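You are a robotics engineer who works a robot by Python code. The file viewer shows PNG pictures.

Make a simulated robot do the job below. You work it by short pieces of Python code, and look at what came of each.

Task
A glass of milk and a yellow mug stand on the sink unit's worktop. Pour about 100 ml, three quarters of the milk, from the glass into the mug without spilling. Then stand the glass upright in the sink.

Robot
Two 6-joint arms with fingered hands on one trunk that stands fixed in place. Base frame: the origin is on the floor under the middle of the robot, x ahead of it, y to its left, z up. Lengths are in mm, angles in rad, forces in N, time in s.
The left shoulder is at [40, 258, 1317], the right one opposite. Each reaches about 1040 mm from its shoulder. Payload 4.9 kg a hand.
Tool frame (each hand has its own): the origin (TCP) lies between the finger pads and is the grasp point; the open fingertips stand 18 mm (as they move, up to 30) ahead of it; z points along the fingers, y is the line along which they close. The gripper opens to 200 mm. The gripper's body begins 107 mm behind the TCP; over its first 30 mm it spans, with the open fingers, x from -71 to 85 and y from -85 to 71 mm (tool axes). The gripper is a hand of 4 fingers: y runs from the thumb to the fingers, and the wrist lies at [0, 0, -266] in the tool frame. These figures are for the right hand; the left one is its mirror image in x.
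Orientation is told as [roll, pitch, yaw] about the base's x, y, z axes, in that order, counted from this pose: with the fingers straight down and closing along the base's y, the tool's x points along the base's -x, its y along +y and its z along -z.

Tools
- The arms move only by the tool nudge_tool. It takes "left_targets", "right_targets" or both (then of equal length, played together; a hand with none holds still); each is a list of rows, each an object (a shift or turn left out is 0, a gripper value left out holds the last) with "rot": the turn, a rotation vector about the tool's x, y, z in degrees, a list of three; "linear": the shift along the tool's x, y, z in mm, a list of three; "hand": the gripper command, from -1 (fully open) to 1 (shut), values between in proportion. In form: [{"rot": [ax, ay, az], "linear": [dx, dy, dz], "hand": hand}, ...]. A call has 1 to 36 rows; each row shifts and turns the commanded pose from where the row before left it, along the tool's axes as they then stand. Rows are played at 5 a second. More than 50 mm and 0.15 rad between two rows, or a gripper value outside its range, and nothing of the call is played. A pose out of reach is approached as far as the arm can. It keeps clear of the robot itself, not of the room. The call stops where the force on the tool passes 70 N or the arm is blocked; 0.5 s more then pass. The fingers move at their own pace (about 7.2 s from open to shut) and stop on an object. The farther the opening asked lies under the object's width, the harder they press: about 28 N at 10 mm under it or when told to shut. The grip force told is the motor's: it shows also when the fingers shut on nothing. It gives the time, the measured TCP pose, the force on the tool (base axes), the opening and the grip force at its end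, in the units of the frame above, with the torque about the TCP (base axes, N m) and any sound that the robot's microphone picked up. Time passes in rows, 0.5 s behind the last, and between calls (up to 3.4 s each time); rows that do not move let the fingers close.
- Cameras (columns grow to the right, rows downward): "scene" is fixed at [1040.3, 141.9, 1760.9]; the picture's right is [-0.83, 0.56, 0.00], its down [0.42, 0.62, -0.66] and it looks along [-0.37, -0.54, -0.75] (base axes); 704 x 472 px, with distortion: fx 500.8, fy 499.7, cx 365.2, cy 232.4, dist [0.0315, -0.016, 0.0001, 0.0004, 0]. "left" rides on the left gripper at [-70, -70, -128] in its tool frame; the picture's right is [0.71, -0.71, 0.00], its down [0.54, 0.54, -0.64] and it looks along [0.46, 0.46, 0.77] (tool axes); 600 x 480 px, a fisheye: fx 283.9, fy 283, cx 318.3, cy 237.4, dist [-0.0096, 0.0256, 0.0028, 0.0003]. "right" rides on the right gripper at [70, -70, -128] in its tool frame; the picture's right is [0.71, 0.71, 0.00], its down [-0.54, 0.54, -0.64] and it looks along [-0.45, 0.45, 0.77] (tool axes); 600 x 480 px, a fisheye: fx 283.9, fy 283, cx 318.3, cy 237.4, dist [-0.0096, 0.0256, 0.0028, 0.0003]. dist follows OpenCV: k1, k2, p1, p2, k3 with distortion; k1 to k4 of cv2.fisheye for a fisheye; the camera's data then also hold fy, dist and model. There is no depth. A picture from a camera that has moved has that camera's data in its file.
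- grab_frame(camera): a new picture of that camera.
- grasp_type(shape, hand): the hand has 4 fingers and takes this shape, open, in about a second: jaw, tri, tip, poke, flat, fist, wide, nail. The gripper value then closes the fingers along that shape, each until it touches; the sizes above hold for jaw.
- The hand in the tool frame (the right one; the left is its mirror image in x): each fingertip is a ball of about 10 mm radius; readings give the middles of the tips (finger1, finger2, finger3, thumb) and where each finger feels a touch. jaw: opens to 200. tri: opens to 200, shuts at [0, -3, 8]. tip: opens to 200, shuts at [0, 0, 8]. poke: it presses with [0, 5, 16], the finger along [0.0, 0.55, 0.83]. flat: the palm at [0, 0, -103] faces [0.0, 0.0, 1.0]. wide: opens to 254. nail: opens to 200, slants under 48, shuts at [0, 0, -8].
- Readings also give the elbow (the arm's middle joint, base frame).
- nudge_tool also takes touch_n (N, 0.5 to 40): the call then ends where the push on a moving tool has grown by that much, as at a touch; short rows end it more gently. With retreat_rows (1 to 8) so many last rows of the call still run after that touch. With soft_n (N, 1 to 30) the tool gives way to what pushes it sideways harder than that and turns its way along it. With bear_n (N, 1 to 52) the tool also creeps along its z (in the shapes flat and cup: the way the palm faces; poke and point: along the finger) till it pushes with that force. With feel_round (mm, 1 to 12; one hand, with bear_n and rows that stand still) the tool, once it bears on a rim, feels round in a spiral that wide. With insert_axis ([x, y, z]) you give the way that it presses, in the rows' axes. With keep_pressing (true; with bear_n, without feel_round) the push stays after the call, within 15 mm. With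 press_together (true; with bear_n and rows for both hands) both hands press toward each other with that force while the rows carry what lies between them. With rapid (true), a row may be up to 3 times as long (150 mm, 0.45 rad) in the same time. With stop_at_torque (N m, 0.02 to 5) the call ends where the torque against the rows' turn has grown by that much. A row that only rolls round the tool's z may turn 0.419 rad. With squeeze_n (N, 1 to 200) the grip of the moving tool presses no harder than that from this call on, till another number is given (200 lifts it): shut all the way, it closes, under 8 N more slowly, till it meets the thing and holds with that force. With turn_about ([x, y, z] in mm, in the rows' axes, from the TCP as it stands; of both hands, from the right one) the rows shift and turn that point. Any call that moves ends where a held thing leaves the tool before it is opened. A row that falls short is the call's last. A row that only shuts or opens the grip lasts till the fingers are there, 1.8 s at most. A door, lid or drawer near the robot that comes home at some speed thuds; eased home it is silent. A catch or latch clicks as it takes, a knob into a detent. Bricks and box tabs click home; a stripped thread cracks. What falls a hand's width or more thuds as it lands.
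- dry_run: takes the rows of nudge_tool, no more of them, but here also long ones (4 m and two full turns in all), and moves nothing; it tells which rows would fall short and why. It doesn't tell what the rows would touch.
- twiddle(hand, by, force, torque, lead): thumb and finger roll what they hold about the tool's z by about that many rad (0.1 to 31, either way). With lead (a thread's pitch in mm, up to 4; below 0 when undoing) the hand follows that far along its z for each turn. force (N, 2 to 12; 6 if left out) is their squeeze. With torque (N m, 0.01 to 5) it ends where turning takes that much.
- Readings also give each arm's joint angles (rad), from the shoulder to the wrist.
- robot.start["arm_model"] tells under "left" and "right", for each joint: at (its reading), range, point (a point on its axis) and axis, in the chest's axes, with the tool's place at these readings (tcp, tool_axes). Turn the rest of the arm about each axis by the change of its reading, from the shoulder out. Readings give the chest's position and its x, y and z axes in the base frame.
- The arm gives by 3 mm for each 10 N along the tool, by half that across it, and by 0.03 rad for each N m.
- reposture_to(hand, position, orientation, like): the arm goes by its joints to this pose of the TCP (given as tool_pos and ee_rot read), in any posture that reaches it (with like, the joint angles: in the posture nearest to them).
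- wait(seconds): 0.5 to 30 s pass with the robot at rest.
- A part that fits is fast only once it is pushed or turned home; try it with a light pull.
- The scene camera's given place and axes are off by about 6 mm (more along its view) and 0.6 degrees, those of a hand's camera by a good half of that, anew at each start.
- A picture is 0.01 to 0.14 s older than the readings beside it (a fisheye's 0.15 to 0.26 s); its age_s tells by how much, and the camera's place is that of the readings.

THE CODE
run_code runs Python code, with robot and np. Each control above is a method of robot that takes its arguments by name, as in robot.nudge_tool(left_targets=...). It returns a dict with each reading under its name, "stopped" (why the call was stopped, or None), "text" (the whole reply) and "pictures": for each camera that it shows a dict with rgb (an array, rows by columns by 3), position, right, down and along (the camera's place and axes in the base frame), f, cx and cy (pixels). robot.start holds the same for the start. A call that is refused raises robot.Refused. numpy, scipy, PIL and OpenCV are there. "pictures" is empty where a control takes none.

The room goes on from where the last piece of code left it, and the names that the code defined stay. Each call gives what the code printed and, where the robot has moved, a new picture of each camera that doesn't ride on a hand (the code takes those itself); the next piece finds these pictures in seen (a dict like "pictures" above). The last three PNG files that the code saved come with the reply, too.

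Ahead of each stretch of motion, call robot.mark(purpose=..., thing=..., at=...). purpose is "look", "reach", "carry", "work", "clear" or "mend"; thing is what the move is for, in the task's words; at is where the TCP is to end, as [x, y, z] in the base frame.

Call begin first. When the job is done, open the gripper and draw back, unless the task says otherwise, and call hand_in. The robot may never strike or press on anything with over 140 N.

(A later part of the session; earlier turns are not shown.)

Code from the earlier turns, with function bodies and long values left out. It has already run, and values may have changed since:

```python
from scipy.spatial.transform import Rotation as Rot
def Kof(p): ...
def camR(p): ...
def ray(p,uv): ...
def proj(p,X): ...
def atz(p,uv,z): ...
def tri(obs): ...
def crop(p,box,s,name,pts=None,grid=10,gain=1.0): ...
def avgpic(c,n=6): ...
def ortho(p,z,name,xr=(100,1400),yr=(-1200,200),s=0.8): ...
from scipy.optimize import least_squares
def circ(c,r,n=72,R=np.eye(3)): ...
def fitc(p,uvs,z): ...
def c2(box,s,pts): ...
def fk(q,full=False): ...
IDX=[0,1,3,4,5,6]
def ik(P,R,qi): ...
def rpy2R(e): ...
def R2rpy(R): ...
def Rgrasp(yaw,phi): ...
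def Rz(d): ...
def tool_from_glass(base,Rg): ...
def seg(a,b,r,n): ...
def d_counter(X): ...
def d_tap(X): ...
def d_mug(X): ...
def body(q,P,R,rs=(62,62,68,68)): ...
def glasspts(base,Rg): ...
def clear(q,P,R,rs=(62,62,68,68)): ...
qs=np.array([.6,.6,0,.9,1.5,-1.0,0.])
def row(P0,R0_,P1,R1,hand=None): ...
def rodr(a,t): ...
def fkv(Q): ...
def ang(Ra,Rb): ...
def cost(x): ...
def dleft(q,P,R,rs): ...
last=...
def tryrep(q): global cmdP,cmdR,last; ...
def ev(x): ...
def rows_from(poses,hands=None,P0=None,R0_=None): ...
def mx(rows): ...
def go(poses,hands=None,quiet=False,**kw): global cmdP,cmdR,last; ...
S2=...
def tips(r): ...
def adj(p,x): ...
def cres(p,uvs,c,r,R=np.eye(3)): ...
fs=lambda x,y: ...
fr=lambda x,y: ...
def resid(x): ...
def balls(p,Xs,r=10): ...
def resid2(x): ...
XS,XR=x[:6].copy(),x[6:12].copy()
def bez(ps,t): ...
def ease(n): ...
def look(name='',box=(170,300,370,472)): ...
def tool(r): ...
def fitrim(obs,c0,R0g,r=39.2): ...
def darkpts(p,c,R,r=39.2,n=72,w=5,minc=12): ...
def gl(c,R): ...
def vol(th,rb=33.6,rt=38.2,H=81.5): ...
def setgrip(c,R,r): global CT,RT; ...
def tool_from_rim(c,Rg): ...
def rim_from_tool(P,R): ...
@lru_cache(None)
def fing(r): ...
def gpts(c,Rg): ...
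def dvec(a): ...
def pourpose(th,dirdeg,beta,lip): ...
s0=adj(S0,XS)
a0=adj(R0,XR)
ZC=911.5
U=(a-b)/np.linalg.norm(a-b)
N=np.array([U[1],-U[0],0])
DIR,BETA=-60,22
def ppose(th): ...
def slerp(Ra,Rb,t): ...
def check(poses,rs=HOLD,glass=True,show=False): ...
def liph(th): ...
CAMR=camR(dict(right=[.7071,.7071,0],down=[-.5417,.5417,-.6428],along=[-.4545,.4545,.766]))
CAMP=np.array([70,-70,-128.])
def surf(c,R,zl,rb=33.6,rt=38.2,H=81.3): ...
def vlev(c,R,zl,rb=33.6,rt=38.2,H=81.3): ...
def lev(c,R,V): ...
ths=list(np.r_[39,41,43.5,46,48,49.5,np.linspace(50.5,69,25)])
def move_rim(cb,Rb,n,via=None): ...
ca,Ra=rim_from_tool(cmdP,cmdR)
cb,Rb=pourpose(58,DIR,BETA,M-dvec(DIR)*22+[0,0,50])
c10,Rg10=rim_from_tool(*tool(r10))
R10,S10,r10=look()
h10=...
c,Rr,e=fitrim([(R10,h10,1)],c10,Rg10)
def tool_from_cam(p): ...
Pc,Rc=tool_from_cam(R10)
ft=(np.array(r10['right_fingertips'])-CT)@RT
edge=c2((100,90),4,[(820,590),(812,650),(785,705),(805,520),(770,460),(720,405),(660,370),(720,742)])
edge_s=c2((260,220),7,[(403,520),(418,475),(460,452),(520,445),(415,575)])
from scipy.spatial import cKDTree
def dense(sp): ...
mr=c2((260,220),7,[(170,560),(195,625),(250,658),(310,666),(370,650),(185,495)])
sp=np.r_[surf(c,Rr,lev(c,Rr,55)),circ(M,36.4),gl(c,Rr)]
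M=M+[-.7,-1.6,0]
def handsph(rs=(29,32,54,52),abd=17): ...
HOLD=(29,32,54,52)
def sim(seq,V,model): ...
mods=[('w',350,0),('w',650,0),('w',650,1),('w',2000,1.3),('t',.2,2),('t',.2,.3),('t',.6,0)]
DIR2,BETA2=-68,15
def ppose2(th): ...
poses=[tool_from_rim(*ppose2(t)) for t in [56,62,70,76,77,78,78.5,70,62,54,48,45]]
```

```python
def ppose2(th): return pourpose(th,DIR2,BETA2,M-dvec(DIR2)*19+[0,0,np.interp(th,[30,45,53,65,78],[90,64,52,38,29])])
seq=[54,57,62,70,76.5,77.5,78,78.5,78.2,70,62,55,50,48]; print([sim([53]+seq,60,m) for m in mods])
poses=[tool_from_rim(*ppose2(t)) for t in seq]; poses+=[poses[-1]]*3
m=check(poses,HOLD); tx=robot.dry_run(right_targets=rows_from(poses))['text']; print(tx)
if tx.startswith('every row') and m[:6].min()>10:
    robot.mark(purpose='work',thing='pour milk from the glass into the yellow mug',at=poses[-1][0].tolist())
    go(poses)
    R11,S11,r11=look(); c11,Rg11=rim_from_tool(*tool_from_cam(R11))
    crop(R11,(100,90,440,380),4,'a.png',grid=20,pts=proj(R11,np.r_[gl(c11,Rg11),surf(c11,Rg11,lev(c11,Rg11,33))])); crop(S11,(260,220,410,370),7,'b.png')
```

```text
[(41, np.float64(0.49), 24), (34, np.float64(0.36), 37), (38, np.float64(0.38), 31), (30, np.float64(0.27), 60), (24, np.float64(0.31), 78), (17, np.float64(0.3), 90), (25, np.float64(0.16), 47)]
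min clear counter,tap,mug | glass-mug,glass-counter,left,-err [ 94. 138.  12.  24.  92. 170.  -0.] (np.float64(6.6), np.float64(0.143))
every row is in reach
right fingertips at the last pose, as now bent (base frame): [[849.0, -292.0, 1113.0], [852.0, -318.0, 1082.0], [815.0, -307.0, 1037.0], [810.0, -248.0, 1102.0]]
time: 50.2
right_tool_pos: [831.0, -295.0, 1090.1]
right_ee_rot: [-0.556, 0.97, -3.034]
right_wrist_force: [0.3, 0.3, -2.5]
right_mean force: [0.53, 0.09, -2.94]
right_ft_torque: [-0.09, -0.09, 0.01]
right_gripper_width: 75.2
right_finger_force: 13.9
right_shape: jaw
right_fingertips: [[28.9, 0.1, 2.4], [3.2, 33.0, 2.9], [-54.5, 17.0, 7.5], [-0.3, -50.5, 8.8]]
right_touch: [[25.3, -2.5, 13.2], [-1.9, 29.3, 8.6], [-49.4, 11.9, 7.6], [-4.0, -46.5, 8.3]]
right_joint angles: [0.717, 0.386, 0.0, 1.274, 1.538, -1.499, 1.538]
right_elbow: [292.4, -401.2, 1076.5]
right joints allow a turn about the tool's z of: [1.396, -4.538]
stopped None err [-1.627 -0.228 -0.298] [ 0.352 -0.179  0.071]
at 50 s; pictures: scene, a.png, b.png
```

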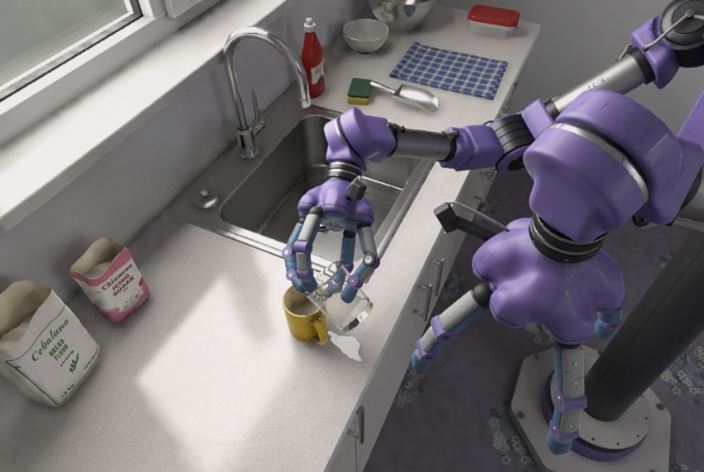

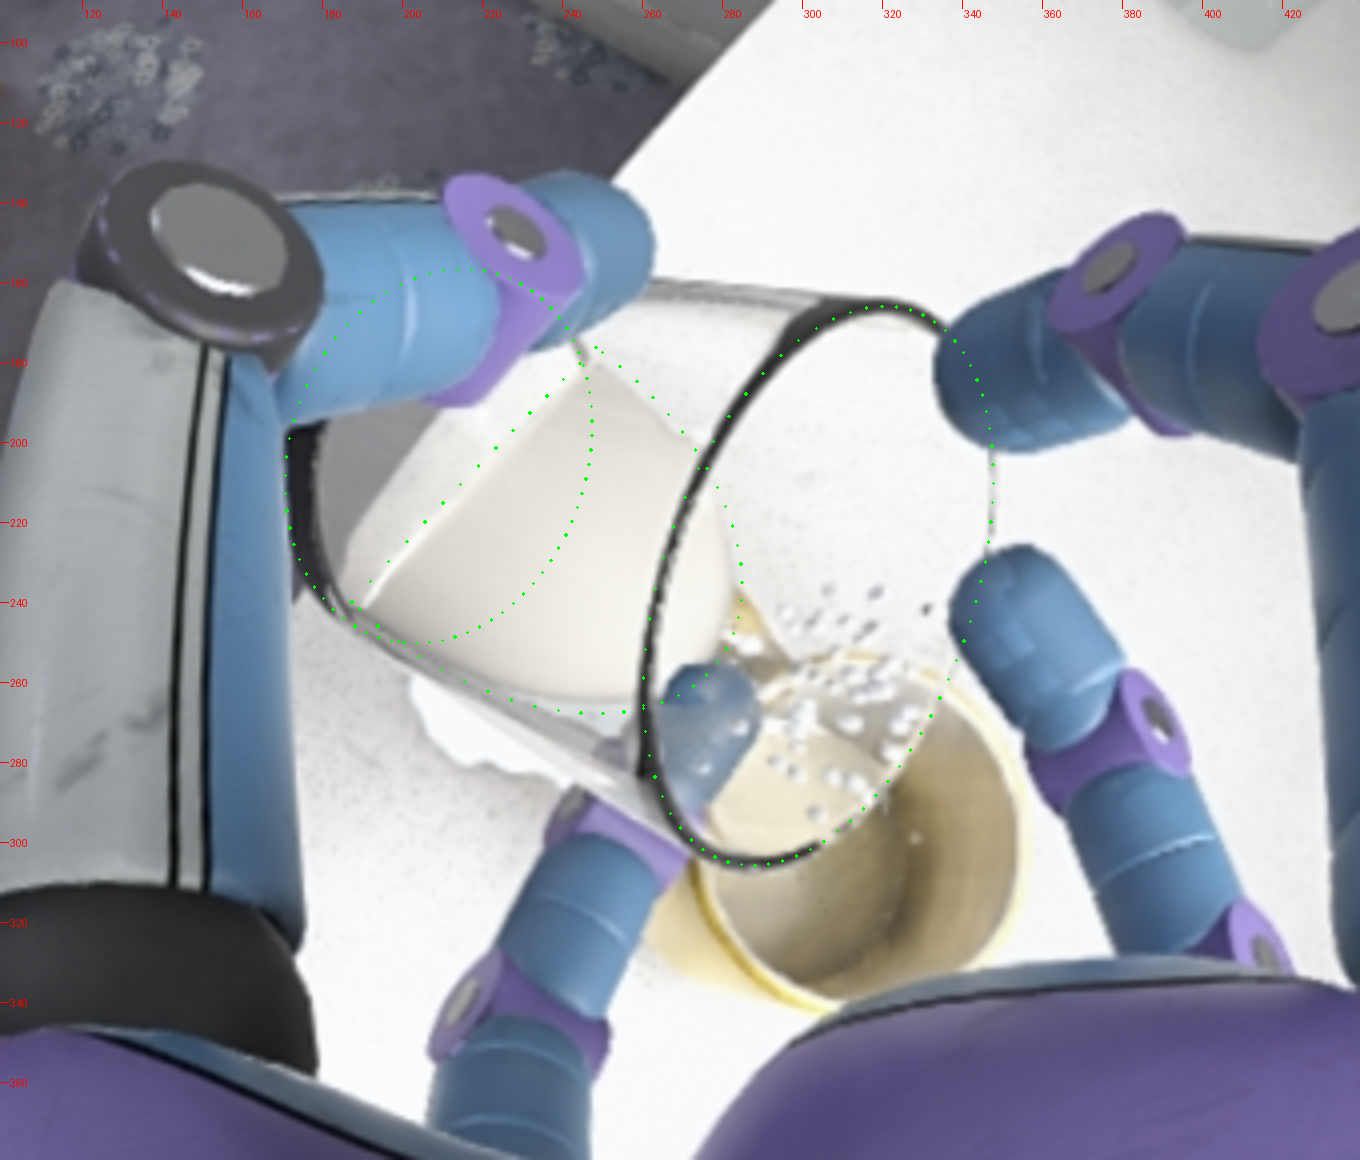

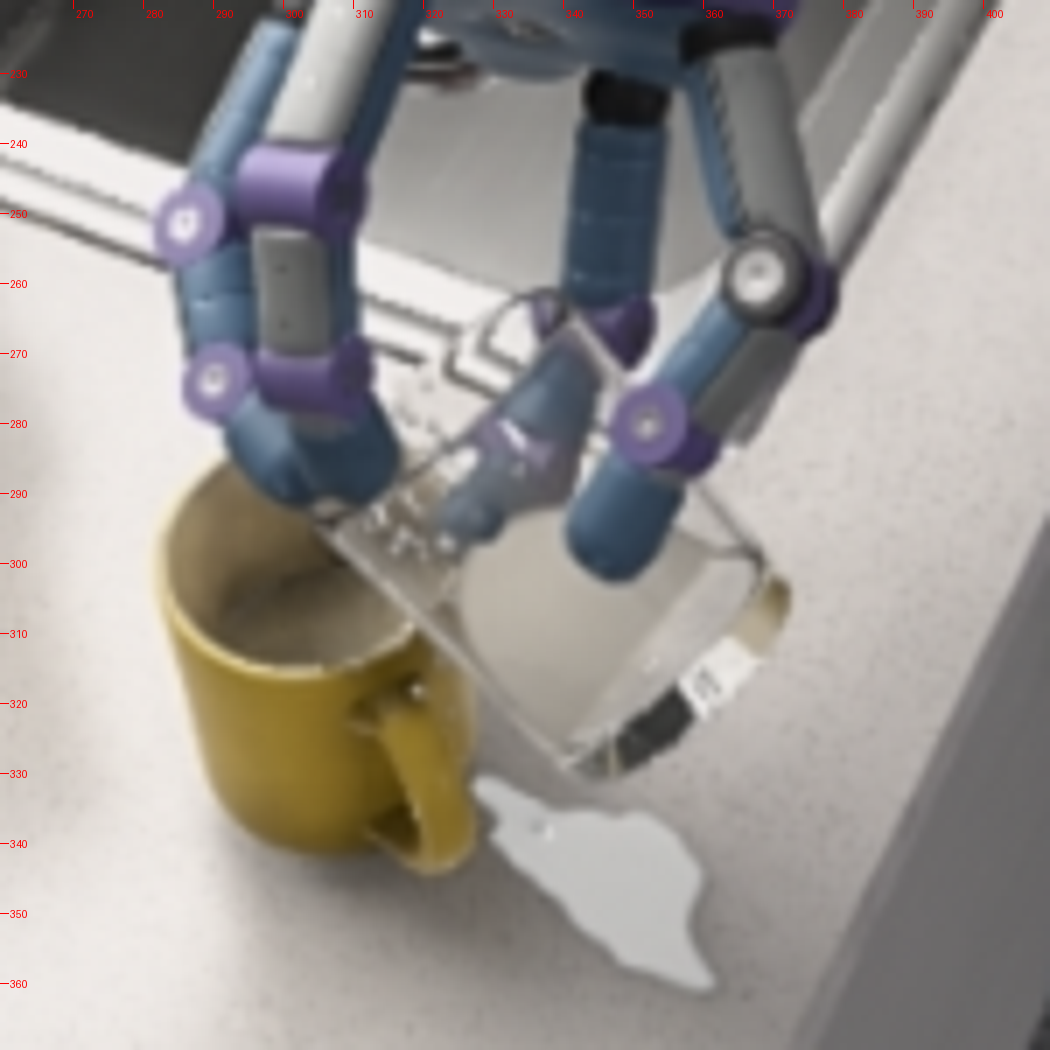

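```python
edge=c2((100,90),4,[(731,590),(722,645),(715,515),(680,440),(600,698),(540,690)])
for V in (22,25,28,31,34): print(V,cKDTree(proj(R11,dense(surf(c11,Rg11,lev(c11,Rg11,V))))).query(edge)[0].round(1))
for nm,uv in dict(left=(300,248),left2=(240,226),back=(255,168),right=(370,130),front=(400,192),front2=(365,250),edge=(390,330)).items():
    X=atz(s0,uv,ZC); print(nm,round(X@U),round(X@N))
for nm,uv in dict(left=(220,230),right=(140,42),front=(262,186),back=(82,122)).items():
    X=atz(a0,uv,ZC); print('R',nm,round(X@U),round(X@N))
for zf in (730,740,750):
    print(zf,[(nm,round(atz(p,uv,zf)@U),round(atz(p,uv,zf)@N)) for p,nm,uv in [(s0,'right',(365,177)),(s0,'back',(280,203)),(s0,'drain',(320.5,220.5)),(a0,'Rleft',(220,192)),(a0,'Rright',(180,42)),(a0,'Rback',(160,178)),(a0,'Rdrain',(185,127))]])
SU0,SU1,SN0,SN1,ZS=-64,382,712,1078,738
res=[]
for u in (220,250,275,300):
  for n in (800,830,860,890,920,960):
    if np.hypot(u-159,n-923)<105: continue
    for yaw in (0,10,20,30):
        c_=U*u+N*n+[0,0,ZS+91]; P,R=tool_from_rim(c_,Rz(yaw)); q,e=ik(P,R,qs)
        if e<1: res.append((clear(q,P,R,(78,)*4),u,n,yaw,q))
res.sort(key=lambda r:-min(r[0]))
for r in res[:25]:
    P,R=fk(r[4]); X,rad=body(r[4],P,R,(78,)*4); dd=d_counter(X)-rad; print(r,'cam',dd[-15].round(),'arm',dd[-11:].min().round())
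```

```text
22 [4.3 6.1 2.4 2.6 0.2 1.7]
25 [2.2 3.9 0.7 1.3 1.1 2.5]
28 [0.3 1.8 0.8 0.3 2.2 3.2]
31 [1.5 0.2 2.3 1.  3.3 3.8]
34 [3.3 2.1 3.7 2.1 4.2 4.4]
left 388 838
left2 389 996
back 205 1077
right -65 878
front 129 707
front2 332 706
edge 493 576
R left 385 841
R right -69 865
R front 286 706
R back 30 1084
730 [('right', -66, 894), ('back', 141, 1070), ('drain', 152, 930), ('Rleft', 379, 894), ('Rright', -59, 869), ('Rback', 291, 1073), ('Rdrain', 161, 927)]
740 [('right', -56, 889), ('back', 149, 1063), ('drain', 160, 925), ('Rleft', 374, 889), ('Rright', -58, 865), ('Rback', 287, 1065), ('Rdrain', 159, 922)]
750 [('right', -46, 884), ('back', 157, 1057), ('drain', 168, 920), ('Rleft', 368, 884), ('Rright', -56, 860), ('Rback', 283, 1058), ('Rdrain', 157, 916)]
([47.0, 91.0, 199.0], 275, 890, 30, array([ 0.584,  0.722,  0.   ,  0.528,  2.025, -1.356, -0.308])) cam 61.0 arm 47.0
([38.0, 92.0, 212.0], 275, 920, 20, array([ 0.536,  0.727,  0.   ,  0.597,  1.967, -1.158, -0.239])) cam 75.0 arm 43.0
([31.0, 113.0, 211.0], 250, 860, 30, array([ 0.317,  0.792,  0.   ,  0.842,  2.124, -1.259, -0.219])) cam 31.0 arm 33.0
([31.0, 99.0, 187.0], 275, 860, 30, array([ 0.385,  0.749,  0.   ,  0.8  ,  2.058, -1.264, -0.208])) cam 31.0 arm 33.0
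([31.0, 101.0, 196.0], 275, 890, 20, array([ 0.356,  0.753,  0.   ,  0.842,  1.973, -1.072, -0.137])) cam 45.0 arm 31.0
([31.0, 87.0, 239.0], 275, 960, 10, array([ 0.596,  0.71 ,  0.   ,  0.524,  1.871, -0.996, -0.212])) cam 103.0 arm 47.0
([29.0, 99.0, 212.0], 275, 920, 10, array([ 0.349,  0.744,  0.   ,  0.865,  1.843, -0.894, -0.031])) cam 63.0 arm 29.0
([26.0, 91.0, 241.0], 275, 960, 0, array([ 0.417,  0.716,  0.   ,  0.796,  1.677, -0.757,  0.073])) cam 95.0 arm 31.0
([22.0, 88.0, 164.0], 300, 860, 30, array([ 0.455,  0.707,  0.   ,  0.749,  1.995, -1.267, -0.206])) cam 31.0 arm 32.0
([22.0, 79.0, 177.0], 300, 890, 30, array([ 0.677,  0.683,  0.   ,  0.431,  1.962, -1.348, -0.339])) cam 61.0 arm 52.0
([20.0, 114.0, 195.0], 275, 890, 10, array([ 0.221,  0.765,  0.   ,  1.037,  1.806, -0.822,  0.062])) cam 33.0 arm 20.0
([18.0, 110.0, 215.0], 275, 920, 0, array([ 0.244,  0.741,  0.   ,  1.034,  1.583, -0.684,  0.255])) cam 55.0 arm 18.0
([15.0, 127.0, 206.0], 250, 860, 20, array([ 0.154,  0.824,  0.   ,  1.052,  2.038, -0.971, -0.096])) cam 15.0 arm 24.0
([15.0, 114.0, 183.0], 275, 860, 20, array([ 0.223,  0.776,  0.   ,  1.019,  1.961, -0.989, -0.068])) cam 15.0 arm 22.0
([13.0, 104.0, 160.0], 300, 860, 20, array([ 0.291,  0.728,  0.   ,  0.979,  1.891, -1.004, -0.049])) cam 15.0 arm 19.0
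([13.0, 90.0, 174.0], 300, 890, 20, array([ 0.425,  0.709,  0.   ,  0.793,  1.909, -1.077, -0.132])) cam 45.0 arm 30.0
([13.0, 80.0, 192.0], 300, 920, 20, array([ 0.618,  0.687,  0.   ,  0.518,  1.909, -1.153, -0.259])) cam 75.0 arm 46.0
([12.0, 129.0, 198.0], 275, 890, 0, array([ 0.14 ,  0.758,  0.   ,  1.176,  1.498, -0.635,  0.381])) cam 25.0 arm 12.0
([6.0, 104.0, 174.0], 300, 890, 10, array([ 0.289,  0.717,  0.   ,  0.995,  1.736, -0.838,  0.08 ])) cam 33.0 arm 18.0
([6.0, 89.0, 193.0], 300, 920, 10, array([ 0.418,  0.7  ,  0.   ,  0.815,  1.779, -0.9  , -0.026])) cam 63.0 arm 28.0
([6.0, 76.0, 221.0], 300, 960, 10, array([ 0.693,  0.671,  0.   ,  0.42 ,  1.821, -0.988, -0.253])) cam 103.0 arm 52.0
([3.0, 143.0, 203.0], 250, 860, 10, array([ 0.043,  0.84 ,  0.   ,  1.21 ,  1.843, -0.72 ,  0.106])) cam 3.0 arm 17.0
([3.0, 131.0, 181.0], 275, 860, 10, array([ 0.114,  0.785,  0.   ,  1.179,  1.756, -0.753,  0.147])) cam 3.0 arm 14.0
([3.0, 123.0, 159.0], 300, 860, 10, array([ 0.183,  0.732,  0.   ,  1.142,  1.68 , -0.78 ,  0.175])) cam 3.0 arm 12.0
([1.0, 144.0, 233.0], 220, 830, 30, array([ 0.094,  0.879,  0.   ,  1.053,  2.23 , -1.141, -0.217])) cam 1.0 arm 20.0
at 50 s; pictures: none, as the robot has not moved
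```

```python
CS=U*272+N*885+[0,0,ZS+90.3]; YS=29
ca,Ra=rim_from_tool(cmdP,cmdR); cb=CS+[0,0,28]
def path(x,ts):
    cs=[ca,ca+x[0:3],(ca+cb)/2+x[3:6],cb+x[6:9],cb]; o=[]
    for t in ts:
        s=min(1,t/.55); s=s*s*(3-2*s)*.5+s*(2-s)*.5
        o.append(tool_from_rim(bez(cs,t),Rz(bez([0,x[9],x[10],x[11],0],t))@slerp(Ra,Rz(YS),s)))
    return o
def ikfast(P,R,q):
    q=q.copy()
    for i in range(5):
        p,r,pts,axs=fk(q,True); e=np.r_[P-p,300*Rot.from_matrix(R@r.T).as_rotvec()]
        if np.linalg.norm(e)<.01: break
        J=np.r_[np.cross(axs[IDX],p-pts[IDX]).T,300*axs[IDX].T]; q[IDX]+=np.linalg.solve(J.T@J+4*np.eye(6),J.T@e); q[3]=max(q[3],.25)
    return q
SH=handsph(HOLD); qn=np.array(last['right_joint angles'])
def pres(x):
    ts=np.linspace(0,1,15)[1:]; ps=path(x,ts); q=qn; o=[]; Pp=cmdP
    for t,(P,R) in zip(ts,ps):
        q=ikfast(P,R,q); pts=fk(q,True)[2]; A=np.linspace(pts[5],pts[4],7); X=np.r_[P+SH[:,:3]@R.T,A]; rad=np.r_[SH[:,3],[60]*7]
        c_,Rg=rim_from_tool(P,R); g=gl(c_,Rg)[::4]
        o+=[max(0,55-(d_counter(X)-rad).min()),max(0,65-(d_tap(X)-rad).min()),max(0,min(45,18+150*t)-(d_mug(X)-rad).min()),max(0,min(45,22+150*t)-d_mug(g).min()),max(0,50-d_counter(g).min()),max(0,np.linalg.norm(P-266*R[:,2]-pts[1])-758),.15*np.linalg.norm(P-Pp)]; Pp=P
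    return np.r_[o,.15*x[9:]]
s=least_squares(pres,np.array([-50,0,40,-70,30,100,-20,50,90,-15,-15,-10.]),diff_step=1e-2,max_nfev=25); xs_=s.x; print(xs_)
poses=path(xs_,ease(28)); m=check(poses,HOLD,show=True)
print(robot.dry_run(right_targets=rows_from(poses+[tool_from_rim(CS-[0,0,12],Rz(YS))]))['text'])
```

```text
[-141.881  -48.131   -2.648 -134.827  -79.419  158.018   24.34    11.716   97.425   -3.44   -17.884  -40.009]
[ 831. -296. 1090.] [ 0.72  0.38  0.    1.28  1.53 -1.5   1.54] [108. 198.  21.  29.  93. 170.  -0.]
[ 824. -298. 1090.] [ 0.7   0.4   0.    1.31  1.53 -1.5   1.53] [108. 196.  22.  30.  92. 171.  -0.]
[ 815. -302. 1090.] [ 0.67  0.41  0.    1.35  1.54 -1.5   1.53] [105. 192.  23.  30.  91. 172.  -0.]
[ 803. -308. 1090.] [ 0.63  0.44  0.    1.41  1.55 -1.5   1.52] [100. 188.  26.  30.  89. 176.  -0.]
[ 788. -317. 1090.] [ 0.59  0.48  0.    1.47  1.56 -1.49  1.5 ] [ 94. 183.  31.  32.  88. 183.  -0.]
[ 773. -328. 1090.] [ 0.54  0.53  0.    1.53  1.56 -1.48  1.47] [ 90. 178.  40.  34.  86. 194.  -0.]
[ 756. -342. 1090.] [ 0.49  0.59  0.    1.6   1.57 -1.45  1.42] [ 88. 173.  54.  40.  85. 204.  -0.]
[ 740. -360. 1090.] [ 0.43  0.66  0.    1.65  1.58 -1.4   1.37] [ 89. 169.  72.  48.  84. 217.  -0.]
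[ 726. -380. 1088.] [ 0.37  0.74  0.    1.71  1.58 -1.33  1.31] [ 95. 165.  92.  60.  82. 234.  -0.]
[ 712. -402. 1085.] [ 0.3   0.84  0.    1.75  1.57 -1.24  1.24] [108. 161. 114.  75.  80. 253.  -0.]
[ 701. -425. 1081.] [ 0.23  0.93  0.    1.78  1.56 -1.14  1.17] [117. 158. 129.  93.  77. 274.  -0.]
[ 693. -449. 1073.] [ 0.16  1.03  0.    1.79  1.55 -1.02  1.1 ] [117. 153. 139. 113.  73. 295.  -0.]
[ 687. -474. 1064.] [ 0.08  1.11  0.    1.79  1.53 -0.91  1.05] [111. 144. 149. 133.  66. 317.  -0.]
[ 683. -497. 1051.] [ 0.02  1.17  0.    1.77  1.52 -0.81  1.01] [ 98. 126. 158. 151.  57. 338.  -0.]
[ 682. -520. 1036.] [-0.01  1.19  0.    1.74  1.51 -0.75  0.97] [ 84. 106. 168. 167.  51. 358.  -0.]
[ 683. -540. 1019.] [-0.02  1.17  0.    1.69  1.52 -0.73  0.92] [ 73.  88. 177. 180.  48. 378.  -0.]
[ 685. -557.  999.] [-0.01  1.13  0.    1.63  1.54 -0.73  0.84] [ 65.  72. 183. 192.  50. 398.  -0.]
[ 688. -572.  979.] [ 0.01  1.07  0.    1.56  1.57 -0.74  0.74] [ 55.  63. 191. 202.  54. 418.  -0.]
[ 691. -585.  958.] [ 0.05  1.02  0.    1.48  1.63 -0.76  0.62] [ 51.  62. 199. 211.  57. 438.  -0.]
[ 693. -595.  937.] [ 0.09  0.97  0.    1.4   1.7  -0.8   0.49] [ 55.  67. 206. 218.  59. 458.  -0.]
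[ 695. -602.  918.] [ 0.13  0.93  0.    1.31  1.78 -0.85  0.35] [ 62.  66. 211. 224.  60. 477.  -0.]
[ 696. -607.  900.] [ 0.18  0.89  0.    1.21  1.85 -0.92  0.22] [ 62.  63. 216. 228.  61. 496.  -0.]
[ 696. -611.  885.] [ 0.24  0.85  0.    1.11  1.92 -1.    0.1 ] [ 57.  64. 220. 231.  63. 513.  -0.]
[ 695. -613.  872.] [ 0.29  0.83  0.    1.01  1.98 -1.09  0.01] [ 54.  66. 224. 234.  65. 528.  -0.]
[ 694. -615.  862.] [ 0.35  0.8   0.    0.91  2.01 -1.17 -0.07] [ 54.  68. 227. 236.  67. 540.  -0.]
[ 692. -616.  855.] [ 0.4   0.79  0.    0.83  2.04 -1.24 -0.13] [ 55.  71. 229. 238.  68. 546.  -0.]
[ 691. -616.  851.] [ 0.44  0.78  0.    0.77  2.05 -1.29 -0.16] [ 56.  73. 231. 239.  69. 549.  -0.]
[ 690. -616.  849.] [ 0.45  0.77  0.    0.75  2.05 -1.31 -0.18] [ 56.  74. 232. 239.  70. 551.  -0.]
min clear counter,tap,mug | glass-mug,glass-counter,left,-err [ 51.  62.  21.  29.  48. 170.  -0.] (np.float64(26.9), np.float64(0.093))
every row is in reach
right fingertips at the last pose, as now bent (base frame): [[692.0, -594.0, 828.0], [716.0, -629.0, 826.0], [705.0, -661.0, 778.0], [659.0, -588.0, 779.0]]
at 50 s; pictures: scene
```

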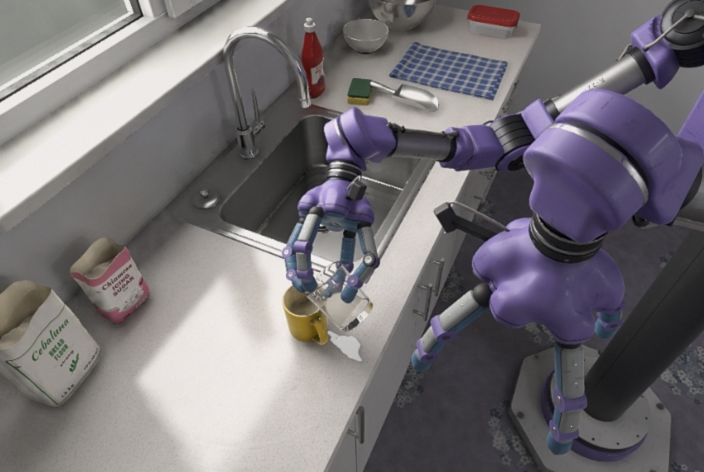

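```python
PS,RS=tool_from_rim(CS,Rz(YS))
robot.mark(purpose='carry',thing='glass',at=PS.tolist())
go(poses+[poses[-1]]*2)
R12,S12,r12=look(); c12,Rg12=rim_from_tool(*tool_from_cam(R12))
crop(R12,(100,90,440,380),4,'a.png',grid=20,pts=proj(R12,np.r_[gl(c12,Rg12)])); crop(S12,(220,80,470,320),4,'b.png',grid=20,pts=proj(S12,gl(c12,Rg12)))
```

```text
time: 56.3
right_tool_pos: [689.9, -616.0, 849.8]
right_ee_rot: [0.727, 0.723, -1.625]
right_wrist_force: [0.3, -0.7, -2.3]
right_mean force: [0.35, 0.21, -2.72]
right_ft_torque: [0.0, -0.01, 0.0]
right_gripper_width: 75.2
right_finger_force: 14.1
right_shape: jaw
right_fingertips: [[28.9, 0.1, 2.4], [2.1, 32.8, 3.4], [-54.5, 17.0, 7.5], [0.1, -52.0, 8.9]]
right_touch: [[25.7, -2.9, 12.9], [-1.9, 28.8, 10.1], [-50.2, 11.5, 7.5], [-4.6, -45.9, 9.2]]
right_joint angles: [0.445, 0.777, 0.0, 0.763, 2.051, -1.304, -0.171]
right_elbow: [183.3, -520.5, 1094.6]
right joints allow a turn about the tool's z of: [3.142, -2.793]
stopped None err [-0.407 -0.05   0.471] [-0.088  0.131  0.046]
at 56 s; pictures: scene, a.png, b.png
```

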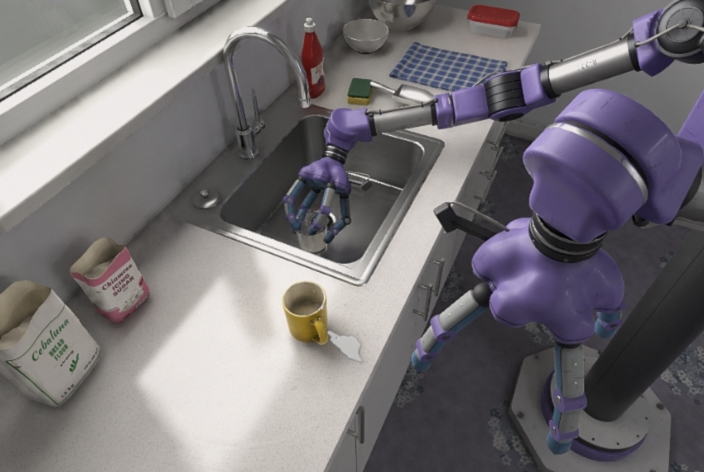

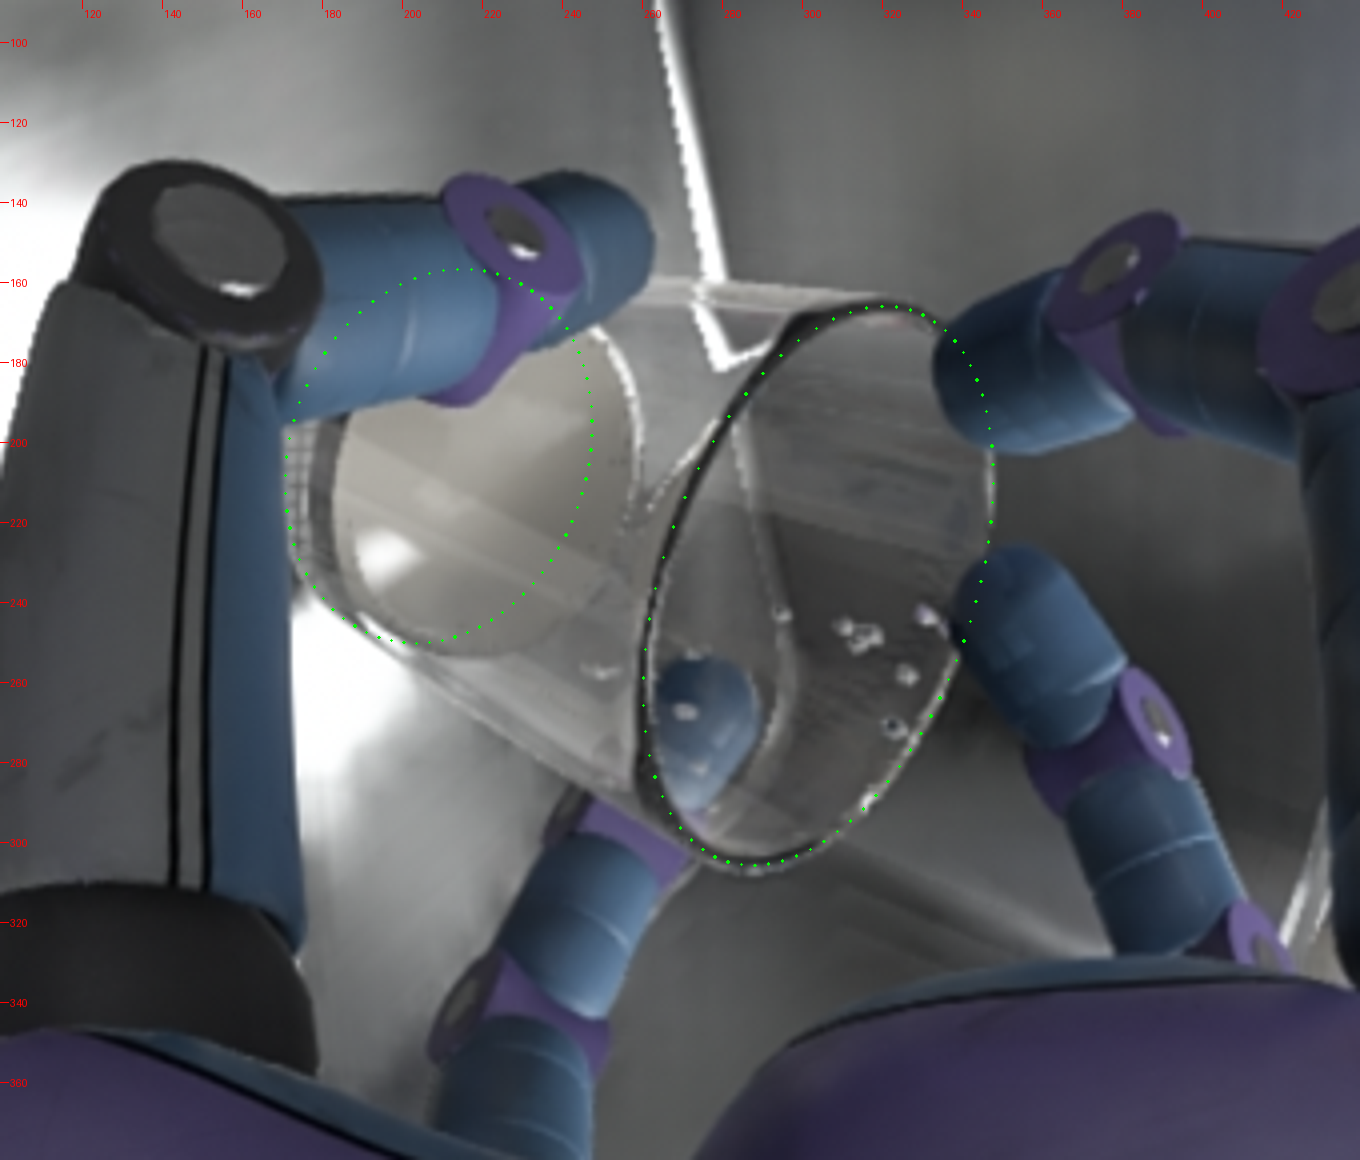

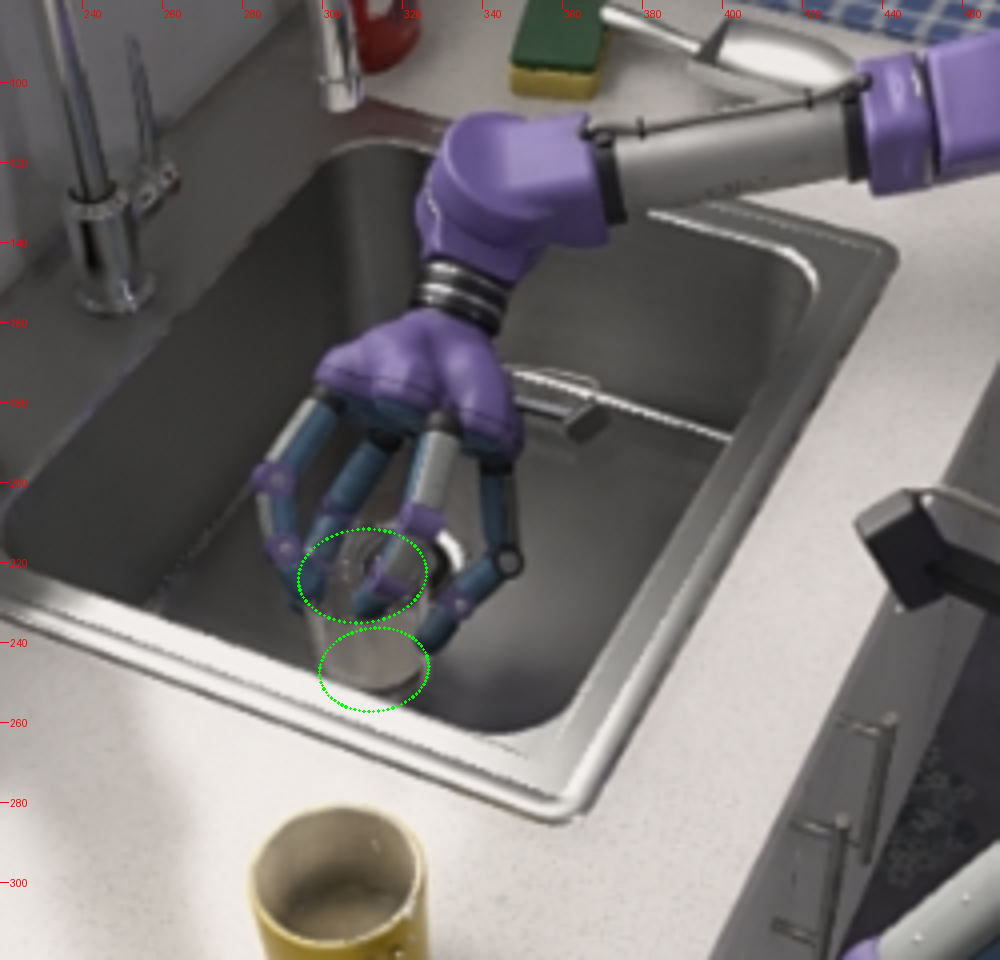

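```python
P_=cmdP.copy(); R_=cmdR.copy()
dz=np.cumsum([3,5,5,4,3]+[2.5]*9)
robot.mark(purpose='carry',thing='glass',at=PS.tolist())
go([(P_-[0,0,d],R_) for d in dz],touch_n=2.8)
R13,S13,r13=look(); c13,Rg13=rim_from_tool(*tool_from_cam(R13)); print(c13-[0,0,90.3])
crop(R13,(100,90,440,380),4,'a.png',grid=20,pts=proj(R13,np.r_[gl(c13,Rg13)]))
```

```text
time: 58.7
right_tool_pos: [688.7, -615.5, 824.2]
right_ee_rot: [0.726, 0.724, -1.626]
right_wrist_force: [0.1, 0.0, -2.5]
right_ft_torque: [0.02, -0.01, 0.0]
right_gripper_width: 74.9
right_finger_force: 14.3
right_shape: jaw
right_fingertips: [[30.7, -0.2, 1.9], [3.2, 31.8, 2.9], [-52.9, 16.8, 8.2], [0.1, -52.0, 8.9]]
right_touch: [[26.1, -2.5, 12.8], [-1.6, 28.4, 9.1], [-49.0, 12.3, 7.7], [-3.4, -46.0, 9.4]]
right_joint angles: [0.494, 0.74, 0.0, 0.649, 2.04, -1.309, -0.257]
right_elbow: [197.2, -510.1, 1089.5]
right joints allow a turn about the tool's z of: [3.142, -2.618]
stopped in row 10 (right hand): the force on the tool changed by as much as was asked; the commanded pose now lies on the row's line, as far along as the tool got
stopped stopped in row 10 (right hand): the force on the tool changed by as much as was asked; the commanded pose now lies on the row's line, as far along as the tool got err [-1.607  0.45  17.371] [-0.029  0.171  0.026]
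[ 680.553 -626.323  741.524]
at 59 s; pictures: scene, a.png
```

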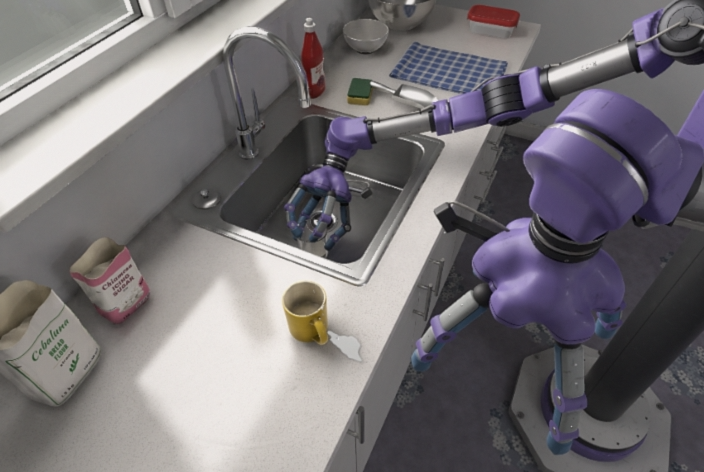

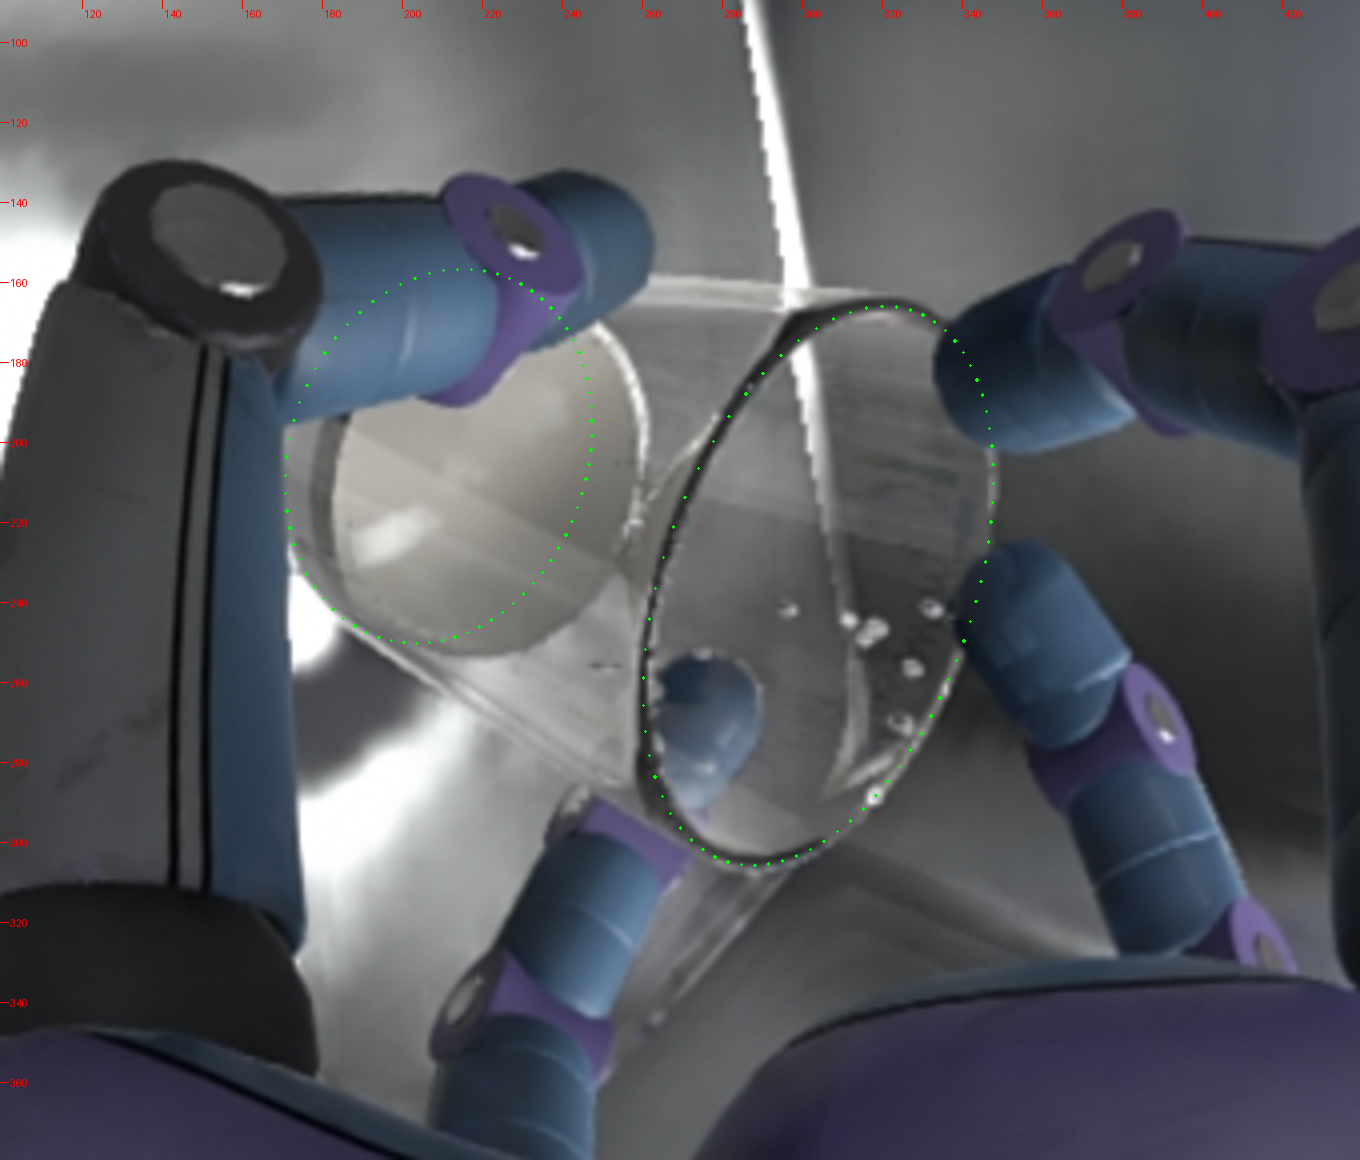

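```python
P_=cmdP.copy(); R_=cmdR.copy()
robot.mark(purpose='clear',thing='glass',at=(P_+N*8).tolist())
sh=np.r_[np.zeros(7),ease(8)*8]
go([(P_-[0,0,min(1.5,.8*(i+1))]+N*s_,R_) for i,s_ in enumerate(sh)],list(np.linspace(.2,-.6,15)))
R14,S14,r14=look()
crop(R14,(0,0,600,480),2,'a.png',grid=50,pts=proj(R14,np.r_[gl(c13-[0,0,1.5],np.eye(3))]));crop(S14,(220,80,470,320),4,'b.png',grid=20)
print((tips(r14)-c13)@np.c_[U,N,[0,0,1]])
crop(S2,(290,30,470,140),7,'c.png')
```

```text
time: 64.2
right_tool_pos: [693.4, -622.5, 822.2]
right_ee_rot: [0.726, 0.721, -1.626]
right_wrist_force: [-0.7, -0.4, 1.3]
right_ft_torque: [0.01, -0.01, 0.02]
right_gripper_width: 158.9
right_finger_force: 0.0
right_shape: jaw
right_fingertips: [[88.7, 0.0, 8.3], [-0.4, 89.4, 7.5], [-88.8, -0.1, 8.1], [0.3, -90.0, 7.5]]
right_joint angles: [0.559, 0.731, 0.0, 0.559, 2.028, -1.333, -0.293]
right_elbow: [212.7, -507.1, 1095.1]
right joints allow a turn about the tool's z of: [3.316, -2.618]
stopped None err [ 0.652 -0.1   -0.5  ] [-0.172  0.009 -0.   ]
[[ 56.708 -52.682  44.268]
 [ 53.093  72.732  30.48 ]
 [-17.209  58.347 -72.844]
 [-14.94  -67.394 -58.52 ]]
at 64 s; pictures: scene, a.png, b.png, c.png
```

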